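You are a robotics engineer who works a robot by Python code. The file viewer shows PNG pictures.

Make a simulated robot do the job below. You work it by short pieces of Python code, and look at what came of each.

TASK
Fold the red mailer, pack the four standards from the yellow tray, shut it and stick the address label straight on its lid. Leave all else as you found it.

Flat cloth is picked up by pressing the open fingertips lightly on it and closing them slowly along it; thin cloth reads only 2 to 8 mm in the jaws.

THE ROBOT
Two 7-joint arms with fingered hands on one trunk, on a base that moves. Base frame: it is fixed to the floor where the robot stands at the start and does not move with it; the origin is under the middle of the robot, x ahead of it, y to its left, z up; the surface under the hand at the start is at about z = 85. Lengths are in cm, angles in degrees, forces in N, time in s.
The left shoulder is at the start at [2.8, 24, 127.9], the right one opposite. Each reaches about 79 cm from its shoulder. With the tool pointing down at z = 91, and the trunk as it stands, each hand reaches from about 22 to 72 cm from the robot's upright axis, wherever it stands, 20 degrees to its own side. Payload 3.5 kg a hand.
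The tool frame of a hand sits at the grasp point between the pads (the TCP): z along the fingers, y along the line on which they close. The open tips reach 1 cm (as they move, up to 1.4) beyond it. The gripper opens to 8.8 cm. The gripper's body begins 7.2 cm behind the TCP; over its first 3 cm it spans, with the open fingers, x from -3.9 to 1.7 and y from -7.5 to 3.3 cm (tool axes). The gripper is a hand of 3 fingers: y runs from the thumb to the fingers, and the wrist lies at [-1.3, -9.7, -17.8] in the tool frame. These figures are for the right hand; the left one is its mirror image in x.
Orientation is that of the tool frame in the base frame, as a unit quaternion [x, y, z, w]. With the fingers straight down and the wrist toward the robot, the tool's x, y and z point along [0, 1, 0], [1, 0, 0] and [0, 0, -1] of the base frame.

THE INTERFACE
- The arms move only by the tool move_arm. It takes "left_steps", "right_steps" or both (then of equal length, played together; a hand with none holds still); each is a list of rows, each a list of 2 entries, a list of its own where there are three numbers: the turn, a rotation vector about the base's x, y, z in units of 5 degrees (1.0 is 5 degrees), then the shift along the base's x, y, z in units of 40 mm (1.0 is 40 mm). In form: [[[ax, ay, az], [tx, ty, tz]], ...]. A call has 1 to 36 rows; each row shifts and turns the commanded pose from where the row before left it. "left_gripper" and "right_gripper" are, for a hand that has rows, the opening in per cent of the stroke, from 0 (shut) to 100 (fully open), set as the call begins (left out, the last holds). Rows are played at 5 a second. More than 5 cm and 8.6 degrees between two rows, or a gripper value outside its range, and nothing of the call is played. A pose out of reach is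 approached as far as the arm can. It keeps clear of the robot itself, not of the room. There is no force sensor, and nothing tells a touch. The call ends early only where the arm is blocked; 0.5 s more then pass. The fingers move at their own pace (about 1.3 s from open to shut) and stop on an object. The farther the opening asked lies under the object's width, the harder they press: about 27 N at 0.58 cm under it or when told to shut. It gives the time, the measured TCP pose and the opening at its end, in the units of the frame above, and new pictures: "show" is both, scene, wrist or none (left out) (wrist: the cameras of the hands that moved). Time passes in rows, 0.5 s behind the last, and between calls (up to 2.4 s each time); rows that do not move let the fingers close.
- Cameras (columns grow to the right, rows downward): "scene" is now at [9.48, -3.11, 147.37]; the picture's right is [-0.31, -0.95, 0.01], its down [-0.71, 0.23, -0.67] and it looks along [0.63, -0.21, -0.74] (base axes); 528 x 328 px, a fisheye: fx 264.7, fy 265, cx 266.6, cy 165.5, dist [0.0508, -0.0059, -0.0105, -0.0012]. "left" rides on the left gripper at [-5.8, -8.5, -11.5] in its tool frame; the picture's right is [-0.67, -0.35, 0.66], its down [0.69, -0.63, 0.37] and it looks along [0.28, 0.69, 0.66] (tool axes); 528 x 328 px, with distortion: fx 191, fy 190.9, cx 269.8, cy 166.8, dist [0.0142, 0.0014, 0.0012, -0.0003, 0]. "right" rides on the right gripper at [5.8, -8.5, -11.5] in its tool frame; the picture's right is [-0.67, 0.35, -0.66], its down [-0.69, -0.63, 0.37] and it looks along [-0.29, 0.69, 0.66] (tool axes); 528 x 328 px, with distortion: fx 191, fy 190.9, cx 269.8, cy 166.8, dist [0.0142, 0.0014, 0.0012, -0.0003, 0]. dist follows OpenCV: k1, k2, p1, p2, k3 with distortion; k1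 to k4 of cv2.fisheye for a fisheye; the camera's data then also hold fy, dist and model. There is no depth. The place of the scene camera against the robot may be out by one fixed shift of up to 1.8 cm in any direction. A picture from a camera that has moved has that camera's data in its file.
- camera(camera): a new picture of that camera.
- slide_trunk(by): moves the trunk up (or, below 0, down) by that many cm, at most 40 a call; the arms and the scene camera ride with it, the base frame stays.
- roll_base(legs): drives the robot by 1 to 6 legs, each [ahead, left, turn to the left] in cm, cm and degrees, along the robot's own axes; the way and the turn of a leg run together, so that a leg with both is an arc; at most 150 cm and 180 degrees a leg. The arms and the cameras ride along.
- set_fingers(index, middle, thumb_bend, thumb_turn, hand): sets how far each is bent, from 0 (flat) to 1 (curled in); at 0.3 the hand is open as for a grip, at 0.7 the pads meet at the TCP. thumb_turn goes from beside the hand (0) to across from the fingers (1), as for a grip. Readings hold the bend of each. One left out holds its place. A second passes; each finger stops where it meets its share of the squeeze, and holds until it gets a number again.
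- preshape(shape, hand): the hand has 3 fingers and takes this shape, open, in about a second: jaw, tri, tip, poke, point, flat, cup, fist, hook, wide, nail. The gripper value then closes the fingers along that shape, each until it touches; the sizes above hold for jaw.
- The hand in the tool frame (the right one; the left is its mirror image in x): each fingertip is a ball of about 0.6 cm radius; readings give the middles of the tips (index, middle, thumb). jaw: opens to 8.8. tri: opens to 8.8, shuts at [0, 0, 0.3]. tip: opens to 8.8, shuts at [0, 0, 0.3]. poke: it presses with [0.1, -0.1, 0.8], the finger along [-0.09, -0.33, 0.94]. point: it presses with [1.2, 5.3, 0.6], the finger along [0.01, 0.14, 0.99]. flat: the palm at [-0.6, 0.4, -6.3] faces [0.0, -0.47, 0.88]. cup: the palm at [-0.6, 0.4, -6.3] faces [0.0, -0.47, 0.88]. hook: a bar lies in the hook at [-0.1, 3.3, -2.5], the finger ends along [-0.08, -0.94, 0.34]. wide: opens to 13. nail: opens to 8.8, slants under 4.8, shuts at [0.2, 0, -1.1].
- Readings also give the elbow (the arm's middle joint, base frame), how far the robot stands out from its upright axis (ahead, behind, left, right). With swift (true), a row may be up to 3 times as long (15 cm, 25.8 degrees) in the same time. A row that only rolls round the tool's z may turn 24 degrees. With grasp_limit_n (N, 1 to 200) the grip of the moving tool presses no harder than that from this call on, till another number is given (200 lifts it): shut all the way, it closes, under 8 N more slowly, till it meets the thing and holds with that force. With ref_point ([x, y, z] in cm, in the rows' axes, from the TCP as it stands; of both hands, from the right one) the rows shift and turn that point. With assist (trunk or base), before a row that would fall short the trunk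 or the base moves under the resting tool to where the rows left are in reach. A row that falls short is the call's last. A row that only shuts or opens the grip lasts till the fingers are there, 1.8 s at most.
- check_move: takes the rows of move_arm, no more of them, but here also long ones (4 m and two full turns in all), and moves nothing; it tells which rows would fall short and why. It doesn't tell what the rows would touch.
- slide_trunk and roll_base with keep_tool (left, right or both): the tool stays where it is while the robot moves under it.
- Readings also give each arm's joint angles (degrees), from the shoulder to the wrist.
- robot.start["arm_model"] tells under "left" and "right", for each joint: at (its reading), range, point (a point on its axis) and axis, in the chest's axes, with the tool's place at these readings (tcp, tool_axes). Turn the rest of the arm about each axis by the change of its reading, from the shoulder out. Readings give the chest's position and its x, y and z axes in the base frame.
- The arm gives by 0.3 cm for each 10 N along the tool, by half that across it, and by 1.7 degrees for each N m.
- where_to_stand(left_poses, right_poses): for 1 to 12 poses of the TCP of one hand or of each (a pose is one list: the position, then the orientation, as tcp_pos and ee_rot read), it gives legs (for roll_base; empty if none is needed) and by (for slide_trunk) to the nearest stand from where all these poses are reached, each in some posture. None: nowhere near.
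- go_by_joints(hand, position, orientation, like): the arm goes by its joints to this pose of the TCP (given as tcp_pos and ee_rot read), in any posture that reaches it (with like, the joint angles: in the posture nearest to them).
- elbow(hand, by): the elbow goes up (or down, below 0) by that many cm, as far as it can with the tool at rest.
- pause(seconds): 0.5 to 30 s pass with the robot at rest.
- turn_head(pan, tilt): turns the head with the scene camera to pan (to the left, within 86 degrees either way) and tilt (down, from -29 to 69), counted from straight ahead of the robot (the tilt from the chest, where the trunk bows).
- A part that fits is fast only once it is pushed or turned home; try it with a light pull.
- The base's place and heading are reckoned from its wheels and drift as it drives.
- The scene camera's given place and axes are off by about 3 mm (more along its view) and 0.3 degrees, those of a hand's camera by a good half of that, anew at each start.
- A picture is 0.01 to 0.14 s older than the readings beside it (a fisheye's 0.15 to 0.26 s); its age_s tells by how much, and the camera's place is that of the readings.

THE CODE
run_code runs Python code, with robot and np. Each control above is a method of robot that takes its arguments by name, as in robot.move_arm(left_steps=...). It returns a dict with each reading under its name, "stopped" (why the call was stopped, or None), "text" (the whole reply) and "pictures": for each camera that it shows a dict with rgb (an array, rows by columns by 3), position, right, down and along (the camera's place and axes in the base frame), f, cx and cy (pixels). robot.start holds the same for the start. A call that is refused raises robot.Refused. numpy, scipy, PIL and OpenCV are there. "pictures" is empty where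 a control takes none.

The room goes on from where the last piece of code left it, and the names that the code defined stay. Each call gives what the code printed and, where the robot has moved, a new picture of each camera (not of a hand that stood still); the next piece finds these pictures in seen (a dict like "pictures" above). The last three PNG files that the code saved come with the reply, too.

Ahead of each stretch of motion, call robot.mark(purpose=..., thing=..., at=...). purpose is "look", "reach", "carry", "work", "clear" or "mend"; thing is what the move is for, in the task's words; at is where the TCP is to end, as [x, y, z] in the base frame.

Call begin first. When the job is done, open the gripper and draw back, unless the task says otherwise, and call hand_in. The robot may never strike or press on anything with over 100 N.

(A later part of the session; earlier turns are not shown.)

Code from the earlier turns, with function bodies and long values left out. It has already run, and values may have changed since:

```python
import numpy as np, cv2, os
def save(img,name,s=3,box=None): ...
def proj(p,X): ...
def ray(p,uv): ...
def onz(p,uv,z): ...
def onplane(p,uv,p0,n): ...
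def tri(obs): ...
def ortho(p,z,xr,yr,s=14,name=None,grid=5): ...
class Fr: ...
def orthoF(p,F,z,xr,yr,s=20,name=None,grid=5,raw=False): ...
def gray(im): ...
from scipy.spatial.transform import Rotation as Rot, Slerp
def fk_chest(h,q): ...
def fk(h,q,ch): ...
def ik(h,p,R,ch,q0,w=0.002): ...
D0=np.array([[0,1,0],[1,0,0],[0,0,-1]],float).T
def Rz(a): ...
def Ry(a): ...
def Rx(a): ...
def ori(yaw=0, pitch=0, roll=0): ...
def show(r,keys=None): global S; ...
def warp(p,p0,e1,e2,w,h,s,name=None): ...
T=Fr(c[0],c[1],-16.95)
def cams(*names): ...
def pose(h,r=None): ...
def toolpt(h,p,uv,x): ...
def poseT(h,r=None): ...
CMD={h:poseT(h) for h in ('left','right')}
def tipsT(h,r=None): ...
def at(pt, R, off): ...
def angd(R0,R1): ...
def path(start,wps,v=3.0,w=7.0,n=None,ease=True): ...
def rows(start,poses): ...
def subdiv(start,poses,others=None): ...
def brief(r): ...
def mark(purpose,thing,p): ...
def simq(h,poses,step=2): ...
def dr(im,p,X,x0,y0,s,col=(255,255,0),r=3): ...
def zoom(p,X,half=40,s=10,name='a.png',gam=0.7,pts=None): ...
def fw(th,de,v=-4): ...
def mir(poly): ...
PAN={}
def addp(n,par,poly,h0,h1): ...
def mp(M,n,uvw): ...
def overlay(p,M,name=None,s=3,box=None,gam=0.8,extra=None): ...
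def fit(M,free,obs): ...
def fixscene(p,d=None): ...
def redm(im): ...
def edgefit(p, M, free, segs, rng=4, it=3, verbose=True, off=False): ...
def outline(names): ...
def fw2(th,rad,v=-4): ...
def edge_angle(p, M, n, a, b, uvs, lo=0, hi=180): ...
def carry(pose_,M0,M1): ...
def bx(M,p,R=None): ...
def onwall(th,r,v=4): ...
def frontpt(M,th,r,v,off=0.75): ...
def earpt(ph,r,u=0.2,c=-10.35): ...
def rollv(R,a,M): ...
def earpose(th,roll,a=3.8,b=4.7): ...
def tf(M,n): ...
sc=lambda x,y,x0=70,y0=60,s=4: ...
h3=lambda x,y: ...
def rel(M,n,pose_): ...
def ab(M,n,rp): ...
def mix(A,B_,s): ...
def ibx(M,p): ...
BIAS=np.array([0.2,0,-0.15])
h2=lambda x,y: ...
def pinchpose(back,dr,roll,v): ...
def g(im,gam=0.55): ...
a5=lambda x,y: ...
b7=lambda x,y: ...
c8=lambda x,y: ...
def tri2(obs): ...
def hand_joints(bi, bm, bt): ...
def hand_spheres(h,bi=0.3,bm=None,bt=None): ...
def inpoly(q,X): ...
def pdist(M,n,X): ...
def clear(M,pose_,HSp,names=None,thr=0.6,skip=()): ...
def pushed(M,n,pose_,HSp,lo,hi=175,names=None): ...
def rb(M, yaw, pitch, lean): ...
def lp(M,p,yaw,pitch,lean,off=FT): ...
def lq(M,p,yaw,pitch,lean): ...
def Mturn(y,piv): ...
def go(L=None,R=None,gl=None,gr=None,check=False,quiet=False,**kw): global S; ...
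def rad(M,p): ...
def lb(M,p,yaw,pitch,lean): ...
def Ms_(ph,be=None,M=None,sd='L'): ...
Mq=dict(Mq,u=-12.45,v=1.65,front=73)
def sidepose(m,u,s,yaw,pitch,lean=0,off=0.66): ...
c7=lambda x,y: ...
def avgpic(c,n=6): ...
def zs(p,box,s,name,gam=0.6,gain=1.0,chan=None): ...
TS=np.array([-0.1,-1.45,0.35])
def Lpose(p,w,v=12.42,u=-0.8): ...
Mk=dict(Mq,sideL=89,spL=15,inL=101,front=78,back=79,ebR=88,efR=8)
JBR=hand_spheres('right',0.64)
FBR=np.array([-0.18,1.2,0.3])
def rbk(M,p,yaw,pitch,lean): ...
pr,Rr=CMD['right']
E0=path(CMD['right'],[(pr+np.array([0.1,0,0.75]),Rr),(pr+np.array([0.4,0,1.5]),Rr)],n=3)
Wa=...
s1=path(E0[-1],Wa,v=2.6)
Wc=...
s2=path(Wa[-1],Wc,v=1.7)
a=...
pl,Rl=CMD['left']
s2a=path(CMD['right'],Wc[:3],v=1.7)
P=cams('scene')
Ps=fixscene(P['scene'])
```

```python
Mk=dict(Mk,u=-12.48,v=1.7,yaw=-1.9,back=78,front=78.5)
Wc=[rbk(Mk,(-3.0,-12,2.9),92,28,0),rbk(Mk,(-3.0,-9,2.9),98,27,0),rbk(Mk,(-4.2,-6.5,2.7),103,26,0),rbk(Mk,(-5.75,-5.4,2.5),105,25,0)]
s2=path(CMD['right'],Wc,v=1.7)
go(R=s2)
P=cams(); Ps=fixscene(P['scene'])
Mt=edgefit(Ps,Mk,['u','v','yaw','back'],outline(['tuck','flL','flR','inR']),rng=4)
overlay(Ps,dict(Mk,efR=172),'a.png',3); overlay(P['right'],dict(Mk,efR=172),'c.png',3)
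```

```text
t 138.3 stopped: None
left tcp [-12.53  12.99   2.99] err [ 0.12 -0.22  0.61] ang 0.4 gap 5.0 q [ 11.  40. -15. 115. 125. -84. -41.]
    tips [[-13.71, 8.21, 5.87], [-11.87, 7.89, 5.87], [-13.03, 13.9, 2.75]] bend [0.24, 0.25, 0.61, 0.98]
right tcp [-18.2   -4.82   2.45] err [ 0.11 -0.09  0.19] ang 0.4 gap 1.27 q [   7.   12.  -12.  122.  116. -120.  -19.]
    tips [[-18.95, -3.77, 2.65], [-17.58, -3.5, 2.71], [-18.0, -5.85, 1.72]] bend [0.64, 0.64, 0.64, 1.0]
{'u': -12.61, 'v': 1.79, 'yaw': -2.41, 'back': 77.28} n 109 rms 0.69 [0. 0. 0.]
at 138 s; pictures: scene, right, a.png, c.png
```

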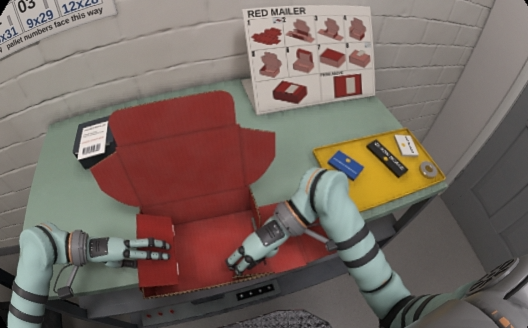

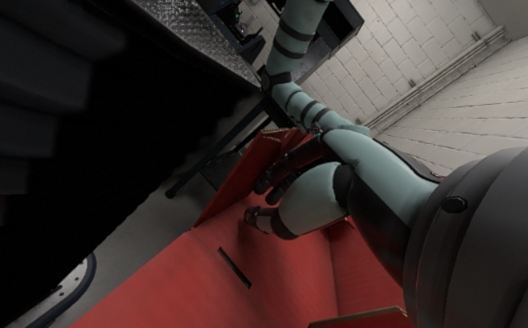

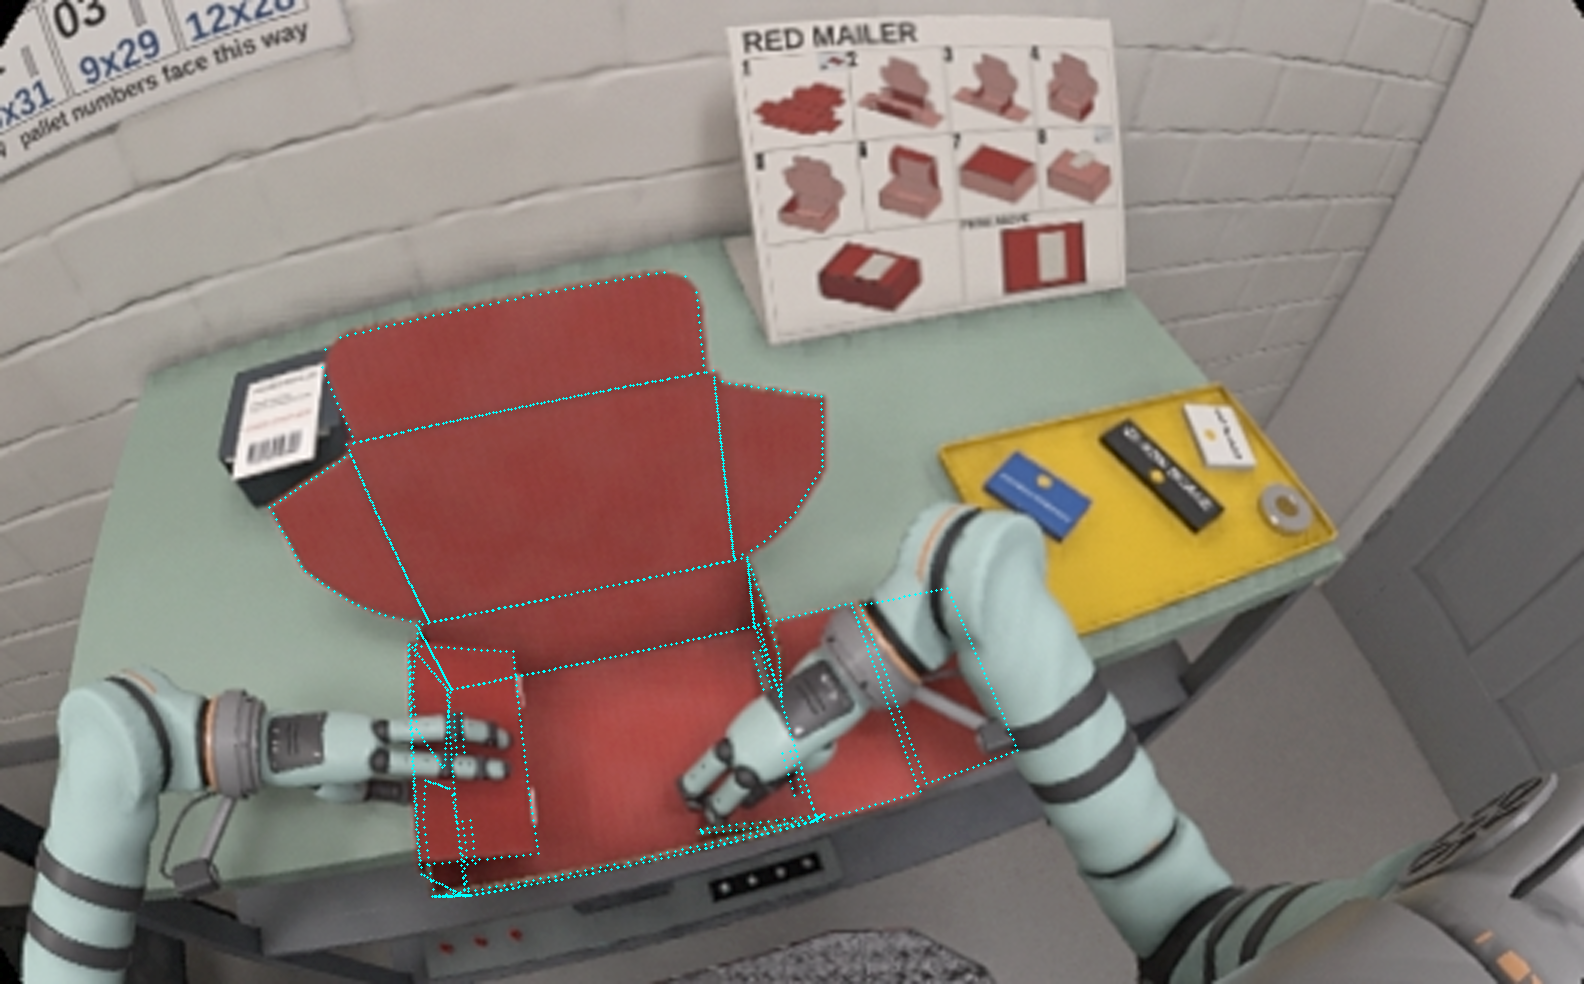

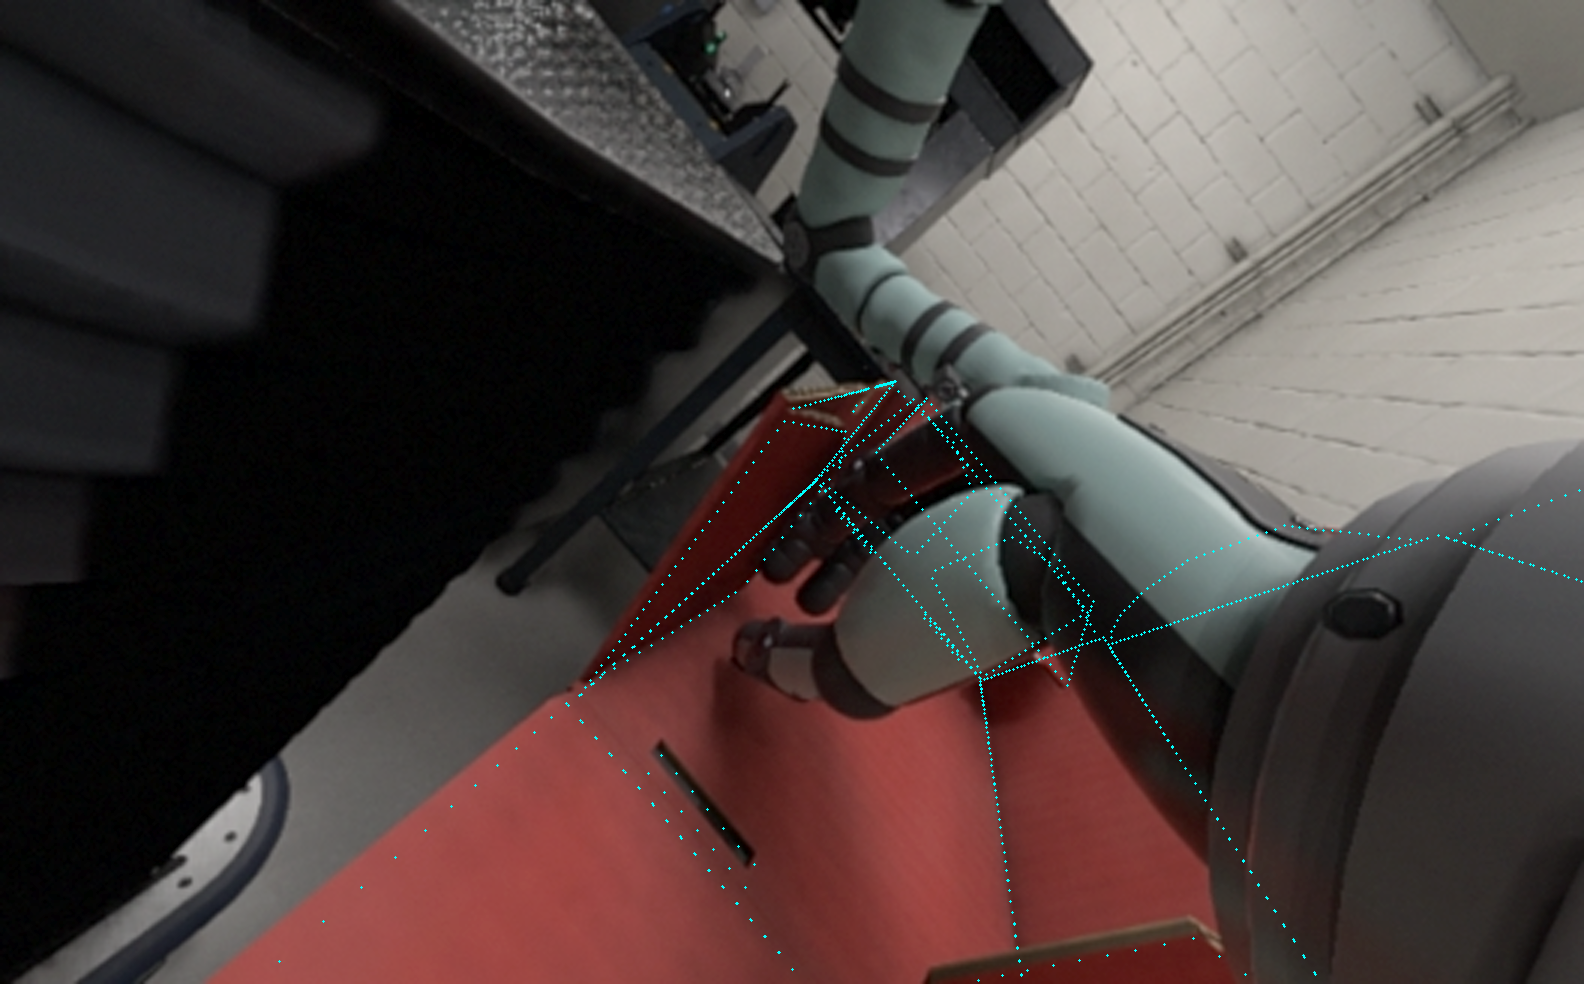

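```python
Mk=dict(Mk,u=-12.58,v=1.75,yaw=-2.3,back=77.7,front=78,efR=89,ebR=88)
JW=hand_spheres('right',0.1,0.1,0.0); Ji,Jm,Jt=hand_joints(0.1,0.1,0); print(Jm,Jt)
def Rsp(M,gam,tilt,lean): return Rz(M['yaw'])@Rz(gam)@Ry(-tilt)@Rx(lean)@D0
MC=(Jm[2]*0.6+Jm[3]*0.4)   # point of the middle finger that lies over the ear
def span(M,u,w,gam,tilt,lean,v=-11.45): return at(bx(M,(u,v,w)),Rsp(M,gam,tilt,lean),MC)
S0=span(Mk,4.9,8.3,0,7,80)
M90=dict(Mk,back=91)
S1=span(Mk,3.4,7.25,0,10,80)
for m,p in((Mk,S0),(M90,S1)): print(ibx(Mk,p[0]),ibx(Mk,p[0]+p[1]@Jt[3]),ibx(Mk,p[0]+p[1]@Jt[2]),ibx(Mk,p[0]+p[1]@Jm[3]),clear(m,p,JW,thr=1.0))
SP=span(Mk,4.6,9.0,0,8,80,v=-16.3); print(clear(Mk,SP,JW,thr=2.5))
Wa=[rbk(Mk,(-4.3,-6.8,2.9),102,26,0),rbk(Mk,(-3.3,-9.5,3.2),97,27,1),rbk(Mk,(-3.2,-12.8,3.8),88,29,4),rbk(Mk,(-3,-15.5,5.5),72,32,12)]
first=rbk(Mk,(-6.0,-5.4,2.5),105,25,0)
s1=[first]+path(first,Wa+[SP],v=2.5,w=7)
for p in s1: print(ibx(Mk,p[0]+p[1]@FBR).round(1),clear(Mk,p,JBR,thr=0.7,skip=['efR']))
simq('right',s1+path(SP,[S0,S1]),3); r=go(R=s1+path(SP,[S0,S1]),check=True)
```

```text
[[-0.95  2.4  -7.1 ]
 [-0.95  5.73 -3.8 ]
 [-0.93  6.9  -2.1 ]
 [-0.92  7.62 -1.  ]] [[ 1.  -2.5 -8. ]
 [ 0.3 -5.  -5. ]
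 [ 0.  -6.7 -2.3]
 [ 0.  -7.3 -1. ]]
[-2.31 -9.65  8.05] [ -9.58 -10.64   7.33] [ -9.01 -11.92   7.63] [  5.34 -10.8    8.24] ['front/thumbD -0.23', 'efR/thumbD 0.04', 'ebR/middleD 0.16']
[-3.79 -9.65  6.62] [-11.01 -10.64   5.52] [-10.46 -11.92   5.85] [  3.84 -10.8    7.22] ['front/thumbM 0.93', 'efR/thumbM 0.94', 'ebR/middleD -0.09']
[]
[-6.  -5.4  2.5] ['base/thumbD 0.56', 'front/indexD 0.59']
[-4.8 -6.2  2.8] []
[-4.  -7.3  3. ] []
[-3.4 -8.8  3.1] []
[ -3.2 -10.5   3.4] []
[ -3.2 -12.4   3.7] []
[ -3.2 -13.7   4.2] []
[ -3.1 -14.8   4.8] []
[ -3.  -15.5   5.4] []
[ -2.9 -15.5   5.9] []
[ -2.8 -15.6   6.3] []
[ -2.7 -15.7   6.8] []
[ -2.6 -15.7   7.2] []
[ -2.5 -15.7   7.6] []
[ -2.3 -15.7   7.9] []
[ -2.2 -15.6   8.1] []
[ -2.1 -15.5   8.3] []
[ -2.  -15.4   8.5] []
[ -1.9 -15.2   8.6] []
[ -1.7 -15.    8.6] []
[ -1.7 -14.9   8.6] []
[ -1.6 -14.7   8.6] []
[ -1.5 -14.5   8.6] []
[ -1.4 -14.2   8.6] []
2 [   6.   13.   -7.  122.  117. -118.  -21.] err 0.00 elbow [-39. -30.   3.] wrist [-13. -23.  14.]
5 [  -2.   12.    4.  127.  118. -116.  -25.] err 0.00 elbow [-43. -30.   3.] wrist [-17. -29.  14.]
8 [ -13.    0.   15.  135.  113. -110.  -37.] err 0.00 elbow [-49. -25.   3.] wrist [-23. -32.  14.]
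11 [ -13.    1.   16.  133.  116. -104.  -21.] err 0.00 elbow [-49. -25.   3.] wrist [-23. -33.  13.]
14 [-15.   0.  17. 132. 116. -97.  -5.] err 0.00 elbow [-50. -25.   3.] wrist [-24. -33.  12.]
17 [-17.  -2.  16. 131. 114. -92.  10.] err 0.00 elbow [-51. -23.   4.] wrist [-25. -32.  11.]
20 [-19.  -5.  14. 132. 111. -88.  20.] err 0.00 elbow [-52. -22.   4.] wrist [-26. -31.  10.]
23 [-21.  -7.  13. 132. 107. -85.  29.] err 0.00 elbow [-53. -20.   4.] wrist [-26. -30.   9.]
26 [-27. -16.   5. 130. 102. -84.  18.] err 0.00 elbow [-54. -15.   6.] wrist [-27. -25.   7.]
right 27 rows; max step 2.9 cm 8.0 deg
every row is in reach
right fingertips at the last pose, as now bent (base frame): [[35.8, -34.6, 92.4], [35.9, -35.0, 91.0], [33.6, -34.1, 91.6]]
at 138 s; pictures: scene
```

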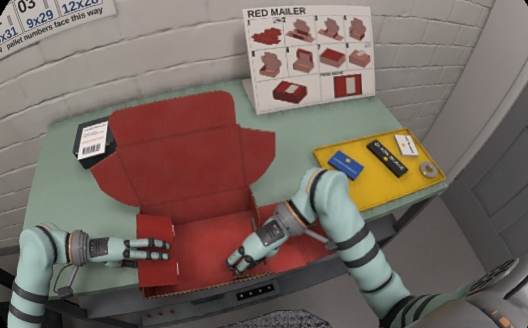

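```python
Wa=[rbk(Mk,(-4.3,-6.8,2.9),102,26,0),rbk(Mk,(-3.3,-9.5,3.2),97,28,2),rbk(Mk,(-3.2,-13.2,3.9),91,31,8)]
mid=at(bx(Mk,(-2.8,-16,6)),Slerp([0,1],Rot.from_matrix([Wa[-1][1],SP[1]]))(0.25).as_matrix(),FBR)
s1=[first]+path(first,Wa+[mid,SP],v=2.5,w=7.2)
print(len(s1),[c for p in s1 for c in clear(Mk,p,JBR,thr=0.5,skip=['efR'])])
mark('reach','red mailer: front and back wall',SP[0])
go(R=s1,quiet=True)
r=robot.set_fingers(index=0.1,middle=0.1,thumb_bend=0.0,hand='right'); S=r; brief(r); print(r['right_fingertips'],T.l(r['right_elbow']))
P=cams(); Ps=fixscene(P['scene'])
overlay(Ps,Mk,'a.png',3); overlay(P['right'],Mk,'c.png',3,extra=tipsT('right'))
```

```text
22 []
t 144.4 stopped: None
left tcp [-12.58  13.     2.98] err [ 0.08 -0.21  0.6 ] ang 0.3 gap 4.98 q [ 11.  40. -15. 115. 125. -84. -42.]
    tips [[-13.77, 8.23, 5.85], [-11.92, 7.9, 5.85], [-13.08, 13.91, 2.74]] bend [0.24, 0.25, 0.61, 0.98]
right tcp [-15.85 -12.68   8.72] err [-0.09 -0.04  0.1 ] ang 0.4 gap 11.3 q [-24.  12.   2. 132. 106. -59.  22.]
    tips [[-9.71, -13.26, 10.37], [-9.22, -13.12, 8.73], [-22.13, -13.25, 7.31]] bend [0.19, 0.18, 0.01, 0.95]
[[0.69, 6.33, -0.44], [-0.95, 6.58, 0.01], [-0.64, -6.38, -0.75]] [-54.9  -29.56   5.8 ]
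at 144 s; pictures: scene, right, a.png, c.png
```

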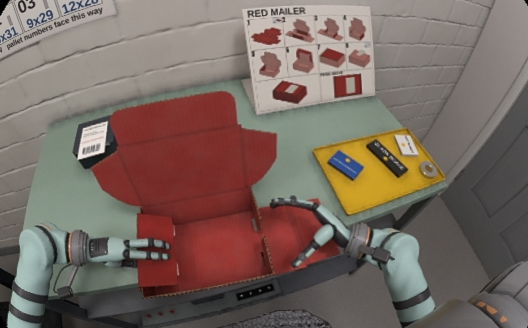

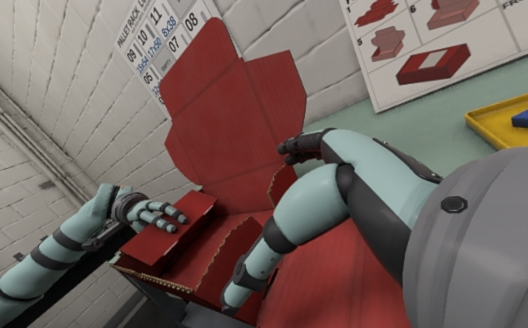

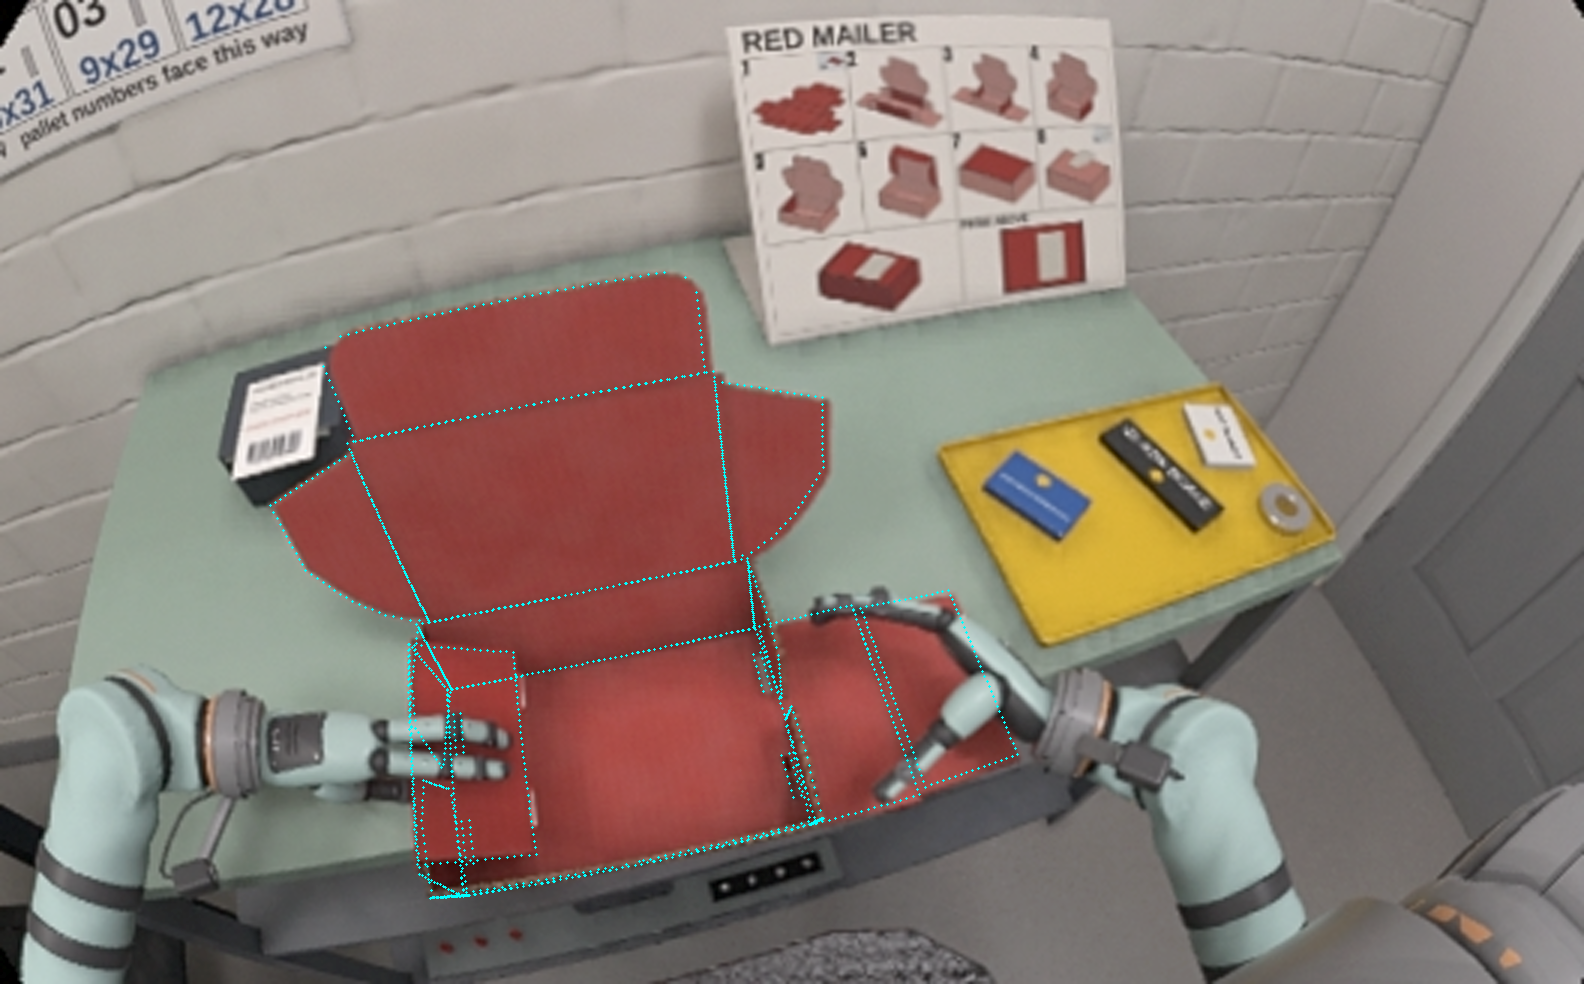

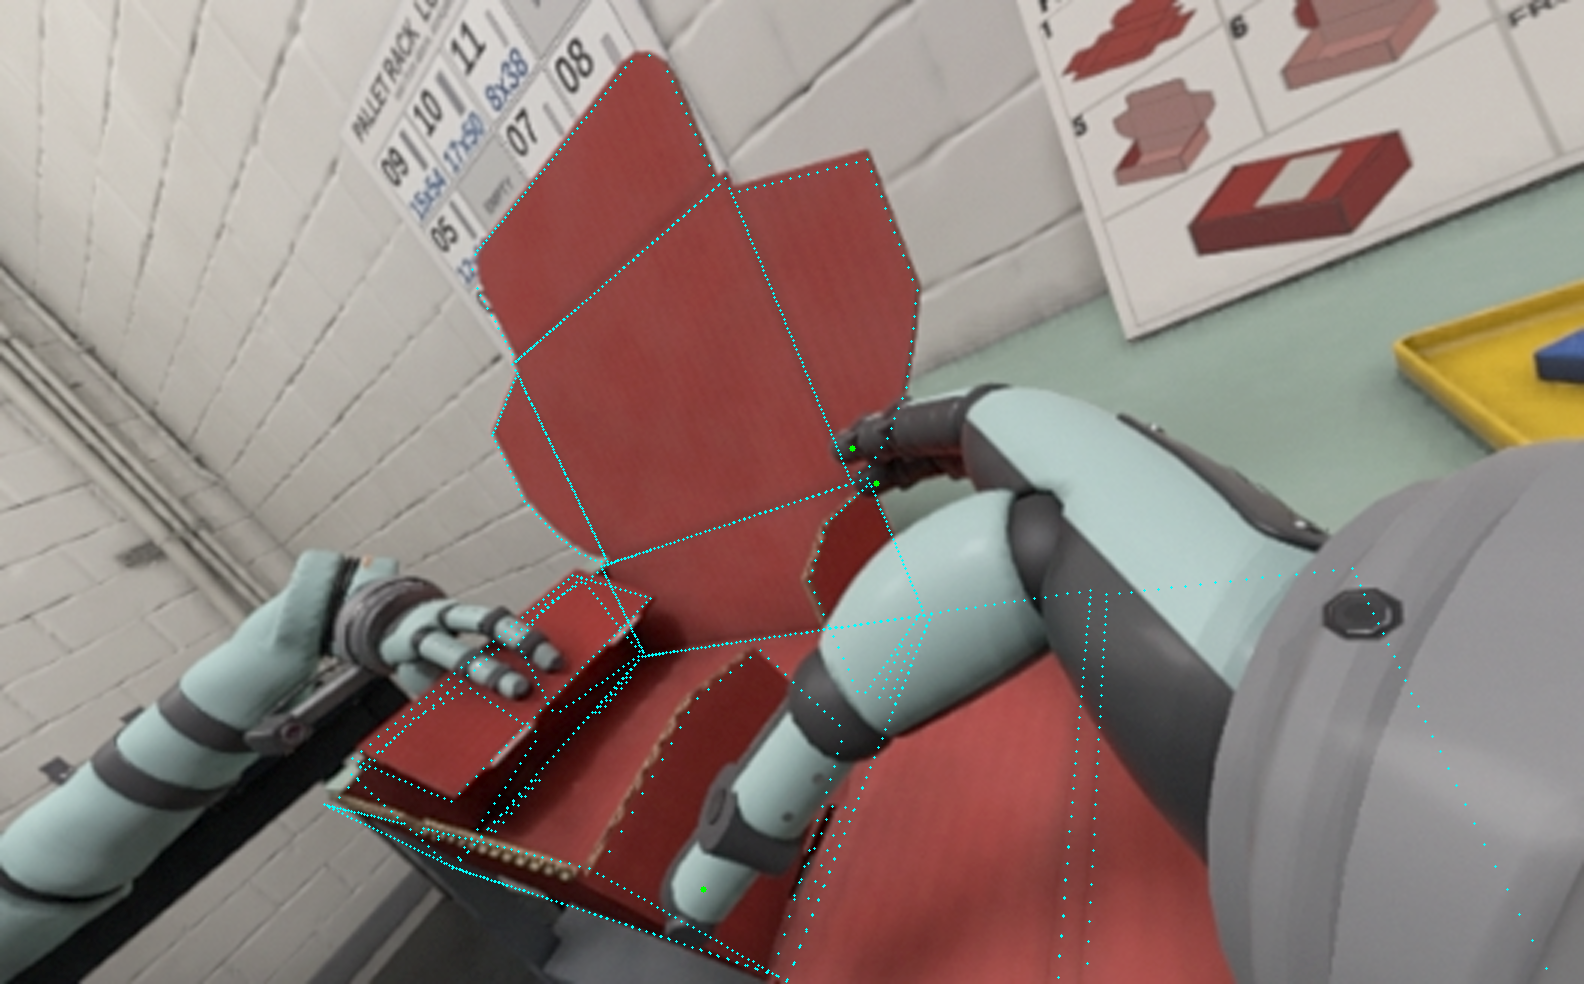

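```python
import inspect
np.set_printoptions(precision=2,suppress=True,linewidth=180)
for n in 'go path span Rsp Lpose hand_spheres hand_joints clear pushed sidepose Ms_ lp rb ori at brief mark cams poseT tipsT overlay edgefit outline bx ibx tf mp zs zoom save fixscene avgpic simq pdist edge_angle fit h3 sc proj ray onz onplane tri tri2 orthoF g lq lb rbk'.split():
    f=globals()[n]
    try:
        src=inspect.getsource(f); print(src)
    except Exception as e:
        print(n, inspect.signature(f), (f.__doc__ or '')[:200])
print(Mk); print(Mq); print(MC, BIAS, TS)
print(S['text'])
```

```text
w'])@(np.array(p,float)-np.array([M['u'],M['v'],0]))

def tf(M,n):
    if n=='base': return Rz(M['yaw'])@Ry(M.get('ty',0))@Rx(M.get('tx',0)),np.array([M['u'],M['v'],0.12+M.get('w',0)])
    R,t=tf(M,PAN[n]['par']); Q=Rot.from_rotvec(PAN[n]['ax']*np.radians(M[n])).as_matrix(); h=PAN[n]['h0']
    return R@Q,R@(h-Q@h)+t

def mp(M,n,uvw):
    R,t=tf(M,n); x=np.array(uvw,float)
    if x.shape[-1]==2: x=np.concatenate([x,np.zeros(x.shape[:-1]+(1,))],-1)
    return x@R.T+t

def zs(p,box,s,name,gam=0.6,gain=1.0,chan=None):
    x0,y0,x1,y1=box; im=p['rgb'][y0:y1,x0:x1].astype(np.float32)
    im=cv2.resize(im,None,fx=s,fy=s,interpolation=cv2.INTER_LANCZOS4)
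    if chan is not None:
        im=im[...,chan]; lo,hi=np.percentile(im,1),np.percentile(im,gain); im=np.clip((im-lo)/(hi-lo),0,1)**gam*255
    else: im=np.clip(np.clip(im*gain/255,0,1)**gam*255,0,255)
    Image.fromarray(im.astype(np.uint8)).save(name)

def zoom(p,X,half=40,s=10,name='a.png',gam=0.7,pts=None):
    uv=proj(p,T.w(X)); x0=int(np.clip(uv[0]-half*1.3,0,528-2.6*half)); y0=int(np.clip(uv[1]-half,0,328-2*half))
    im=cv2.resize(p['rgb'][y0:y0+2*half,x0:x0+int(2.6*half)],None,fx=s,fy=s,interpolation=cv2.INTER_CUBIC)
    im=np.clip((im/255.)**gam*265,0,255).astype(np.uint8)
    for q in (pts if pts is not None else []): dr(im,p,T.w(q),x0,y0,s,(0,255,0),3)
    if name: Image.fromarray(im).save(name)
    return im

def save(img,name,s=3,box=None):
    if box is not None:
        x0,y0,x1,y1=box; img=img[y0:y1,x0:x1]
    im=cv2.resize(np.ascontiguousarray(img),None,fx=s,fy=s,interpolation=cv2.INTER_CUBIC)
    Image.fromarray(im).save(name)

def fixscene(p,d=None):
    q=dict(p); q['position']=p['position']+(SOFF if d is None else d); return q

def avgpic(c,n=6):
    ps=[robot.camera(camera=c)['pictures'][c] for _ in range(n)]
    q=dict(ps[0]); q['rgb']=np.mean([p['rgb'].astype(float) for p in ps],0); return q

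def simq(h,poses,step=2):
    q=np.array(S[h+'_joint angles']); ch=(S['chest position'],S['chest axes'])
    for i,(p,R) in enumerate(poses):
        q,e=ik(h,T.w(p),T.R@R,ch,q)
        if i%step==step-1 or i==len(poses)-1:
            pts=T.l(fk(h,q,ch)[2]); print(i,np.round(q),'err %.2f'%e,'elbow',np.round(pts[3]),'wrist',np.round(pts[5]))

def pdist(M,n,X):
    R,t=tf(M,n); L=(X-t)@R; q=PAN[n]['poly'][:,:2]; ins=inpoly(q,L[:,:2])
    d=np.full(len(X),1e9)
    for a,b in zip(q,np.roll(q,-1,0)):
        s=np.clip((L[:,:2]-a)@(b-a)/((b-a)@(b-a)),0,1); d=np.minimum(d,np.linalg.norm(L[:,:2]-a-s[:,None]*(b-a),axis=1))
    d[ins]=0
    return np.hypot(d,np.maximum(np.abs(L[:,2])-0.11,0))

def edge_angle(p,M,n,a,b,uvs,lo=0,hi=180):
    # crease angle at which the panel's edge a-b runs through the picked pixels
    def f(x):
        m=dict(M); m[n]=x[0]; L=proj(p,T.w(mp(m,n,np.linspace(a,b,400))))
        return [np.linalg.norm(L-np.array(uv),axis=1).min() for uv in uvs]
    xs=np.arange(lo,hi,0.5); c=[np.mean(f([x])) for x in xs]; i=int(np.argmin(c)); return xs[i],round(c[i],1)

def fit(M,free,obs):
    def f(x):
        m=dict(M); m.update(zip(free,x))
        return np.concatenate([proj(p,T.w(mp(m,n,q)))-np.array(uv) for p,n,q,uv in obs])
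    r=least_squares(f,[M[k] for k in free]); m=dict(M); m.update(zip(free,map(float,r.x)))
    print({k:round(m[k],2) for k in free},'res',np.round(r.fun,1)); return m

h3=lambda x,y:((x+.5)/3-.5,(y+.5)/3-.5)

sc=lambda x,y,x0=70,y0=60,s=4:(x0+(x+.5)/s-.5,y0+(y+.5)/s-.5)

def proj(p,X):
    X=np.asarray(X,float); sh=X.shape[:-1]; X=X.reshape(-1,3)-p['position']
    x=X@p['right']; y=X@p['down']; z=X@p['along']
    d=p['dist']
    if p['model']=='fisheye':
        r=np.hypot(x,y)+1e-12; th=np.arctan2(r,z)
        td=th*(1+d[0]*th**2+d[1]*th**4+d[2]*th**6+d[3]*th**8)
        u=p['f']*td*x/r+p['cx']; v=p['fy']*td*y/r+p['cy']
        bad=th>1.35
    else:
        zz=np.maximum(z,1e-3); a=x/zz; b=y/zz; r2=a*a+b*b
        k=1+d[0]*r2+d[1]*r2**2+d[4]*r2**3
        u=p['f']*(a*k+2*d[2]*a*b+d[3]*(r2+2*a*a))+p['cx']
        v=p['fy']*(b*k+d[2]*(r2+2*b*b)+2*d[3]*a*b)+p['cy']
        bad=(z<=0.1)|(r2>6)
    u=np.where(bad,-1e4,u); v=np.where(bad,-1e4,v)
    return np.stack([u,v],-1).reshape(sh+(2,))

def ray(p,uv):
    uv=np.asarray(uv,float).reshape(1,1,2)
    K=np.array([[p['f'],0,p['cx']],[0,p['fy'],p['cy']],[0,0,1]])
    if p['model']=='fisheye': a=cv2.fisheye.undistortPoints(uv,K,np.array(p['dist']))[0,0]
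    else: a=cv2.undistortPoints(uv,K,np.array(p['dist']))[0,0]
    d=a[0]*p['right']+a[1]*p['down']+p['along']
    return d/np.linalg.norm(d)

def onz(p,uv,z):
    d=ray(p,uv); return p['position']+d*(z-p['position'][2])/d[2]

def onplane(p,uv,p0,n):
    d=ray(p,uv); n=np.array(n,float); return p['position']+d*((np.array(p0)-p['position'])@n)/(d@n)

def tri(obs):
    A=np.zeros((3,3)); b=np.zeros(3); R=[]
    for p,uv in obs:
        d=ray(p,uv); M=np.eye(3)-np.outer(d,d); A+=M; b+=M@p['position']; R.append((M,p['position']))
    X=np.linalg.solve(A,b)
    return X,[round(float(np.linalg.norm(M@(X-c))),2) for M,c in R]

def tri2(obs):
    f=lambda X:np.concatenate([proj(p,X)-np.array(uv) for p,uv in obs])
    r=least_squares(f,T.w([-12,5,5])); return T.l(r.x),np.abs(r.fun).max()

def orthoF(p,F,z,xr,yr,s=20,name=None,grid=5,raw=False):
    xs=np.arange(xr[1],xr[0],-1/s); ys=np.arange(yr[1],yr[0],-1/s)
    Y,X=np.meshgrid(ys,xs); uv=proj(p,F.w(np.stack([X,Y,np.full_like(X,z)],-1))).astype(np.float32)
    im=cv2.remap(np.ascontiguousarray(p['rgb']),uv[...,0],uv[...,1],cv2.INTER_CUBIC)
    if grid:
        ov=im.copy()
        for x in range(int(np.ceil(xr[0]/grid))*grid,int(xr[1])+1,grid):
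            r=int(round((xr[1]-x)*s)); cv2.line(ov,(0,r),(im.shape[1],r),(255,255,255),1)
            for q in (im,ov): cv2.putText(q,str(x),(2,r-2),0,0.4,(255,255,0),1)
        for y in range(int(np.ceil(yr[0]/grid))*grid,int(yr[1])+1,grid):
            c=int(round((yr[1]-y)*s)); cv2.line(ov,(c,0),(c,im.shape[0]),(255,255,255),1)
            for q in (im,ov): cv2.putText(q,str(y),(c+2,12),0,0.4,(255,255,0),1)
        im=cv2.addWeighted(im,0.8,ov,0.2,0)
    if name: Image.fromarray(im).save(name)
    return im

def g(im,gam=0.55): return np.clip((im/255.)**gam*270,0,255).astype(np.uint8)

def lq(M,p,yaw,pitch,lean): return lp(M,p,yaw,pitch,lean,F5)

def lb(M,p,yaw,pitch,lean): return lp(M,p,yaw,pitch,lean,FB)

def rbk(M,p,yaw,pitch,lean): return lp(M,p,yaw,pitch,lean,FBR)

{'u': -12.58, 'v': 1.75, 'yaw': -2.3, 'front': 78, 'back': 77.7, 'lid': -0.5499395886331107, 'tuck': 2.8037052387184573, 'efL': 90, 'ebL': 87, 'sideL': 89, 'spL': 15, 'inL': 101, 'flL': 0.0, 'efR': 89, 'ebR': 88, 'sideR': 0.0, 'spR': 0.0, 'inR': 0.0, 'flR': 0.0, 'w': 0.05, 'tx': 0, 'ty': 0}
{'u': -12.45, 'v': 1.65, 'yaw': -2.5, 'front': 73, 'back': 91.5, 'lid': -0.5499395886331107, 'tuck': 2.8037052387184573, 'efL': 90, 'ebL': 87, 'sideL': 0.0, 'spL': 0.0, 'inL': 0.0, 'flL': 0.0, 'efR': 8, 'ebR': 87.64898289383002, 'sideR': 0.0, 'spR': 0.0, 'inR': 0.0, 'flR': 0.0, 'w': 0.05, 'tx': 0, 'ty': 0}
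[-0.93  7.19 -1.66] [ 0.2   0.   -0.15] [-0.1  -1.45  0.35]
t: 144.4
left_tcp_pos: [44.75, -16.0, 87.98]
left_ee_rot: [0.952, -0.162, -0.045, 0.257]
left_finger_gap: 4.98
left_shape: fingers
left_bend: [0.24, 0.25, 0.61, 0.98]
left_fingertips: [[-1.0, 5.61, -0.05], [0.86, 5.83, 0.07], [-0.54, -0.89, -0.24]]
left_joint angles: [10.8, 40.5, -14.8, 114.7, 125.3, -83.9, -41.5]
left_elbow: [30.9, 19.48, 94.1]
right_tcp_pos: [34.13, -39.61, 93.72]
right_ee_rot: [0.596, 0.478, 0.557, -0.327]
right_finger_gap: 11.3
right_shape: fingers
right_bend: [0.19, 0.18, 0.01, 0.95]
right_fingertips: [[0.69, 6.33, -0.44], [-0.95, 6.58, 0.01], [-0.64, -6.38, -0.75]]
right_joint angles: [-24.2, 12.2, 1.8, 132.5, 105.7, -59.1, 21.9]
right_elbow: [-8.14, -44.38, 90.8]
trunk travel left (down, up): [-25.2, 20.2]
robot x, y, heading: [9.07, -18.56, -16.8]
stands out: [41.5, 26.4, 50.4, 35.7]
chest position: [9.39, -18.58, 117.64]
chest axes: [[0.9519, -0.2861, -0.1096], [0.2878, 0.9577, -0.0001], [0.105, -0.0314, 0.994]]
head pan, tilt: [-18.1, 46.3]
at 144 s; pictures: none, as the robot has not moved
```

```python
P={c:avgpic(c,4) for c in ['scene','left','right']}
P['scene']=fixscene(P['scene'])
zs(P['scene'],(70,40,400,300),4,'a.png',0.7)
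zs(P['left'],(0,0,528,328),2.5,'b.png',0.6)
zs(P['right'],(0,0,528,328),2.5,'c.png',0.6)
r=robot.camera(camera='right'); print({k:r[k] for k in r if k.startswith('right_f') or k.startswith('right_b') or k=='t'})
print({k:(v['par'],v['ax'],v['h0']) for k,v in PAN.items() if k!='base'})
```

```text
{}
{'front': ('base', array([0., 1., 0.]), array([-7.5,  0. ,  0. ])), 'back': ('base', array([ 0., -1.,  0.]), array([7.5, 0. , 0. ])), 'lid': ('back', array([ 0., -1.,  0.]), array([14.6,  0. ,  0. ])), 'tuck': ('lid', array([ 0., -1.,  0.]), array([29.15,  0.  ,  0.  ])), 'efL': ('front', array([1., 0., 0.]), array([ 0. , 11.3,  0. ])), 'ebL': ('back', array([1., 0., 0.]), array([ 0. , 11.3,  0. ])), 'sideL': ('base', array([1., 0., 0.]), array([ 0.  , 11.65,  0.  ])), 'spL': ('sideL', array([1., 0., 0.]), array([ 0.  , 18.75,  0.  ])), 'inL': ('spL', array([1., 0., 0.]), array([ 0.  , 19.35,  0.  ])), 'flL': ('lid', array([1., 0., 0.]), array([ 0. , 10.4,  0. ])), 'efR': ('front', array([-1.,  0.,  0.]), array([  0. , -11.3,   0. ])), 'ebR': ('back', array([-1.,  0.,  0.]), array([  0. , -11.3,   0. ])), 'sideR': ('base', array([-1.,  0.,  0.]), array([  0.  , -11.65,   0.  ])), 'spR': ('sideR', array([-1.,  0.,  0.]), array([  0.  , -18.75,   0.  ])), 'inR': ('spR', array([-1.,  0.,  0.]), array([  0.  , -19.35,   0.  ])), 'flR': ('lid', array([-1.,  0.,  0.]), array([  0. , -10.4,   0. ]))}
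at 144 s; pictures: a.png, b.png, c.png
```

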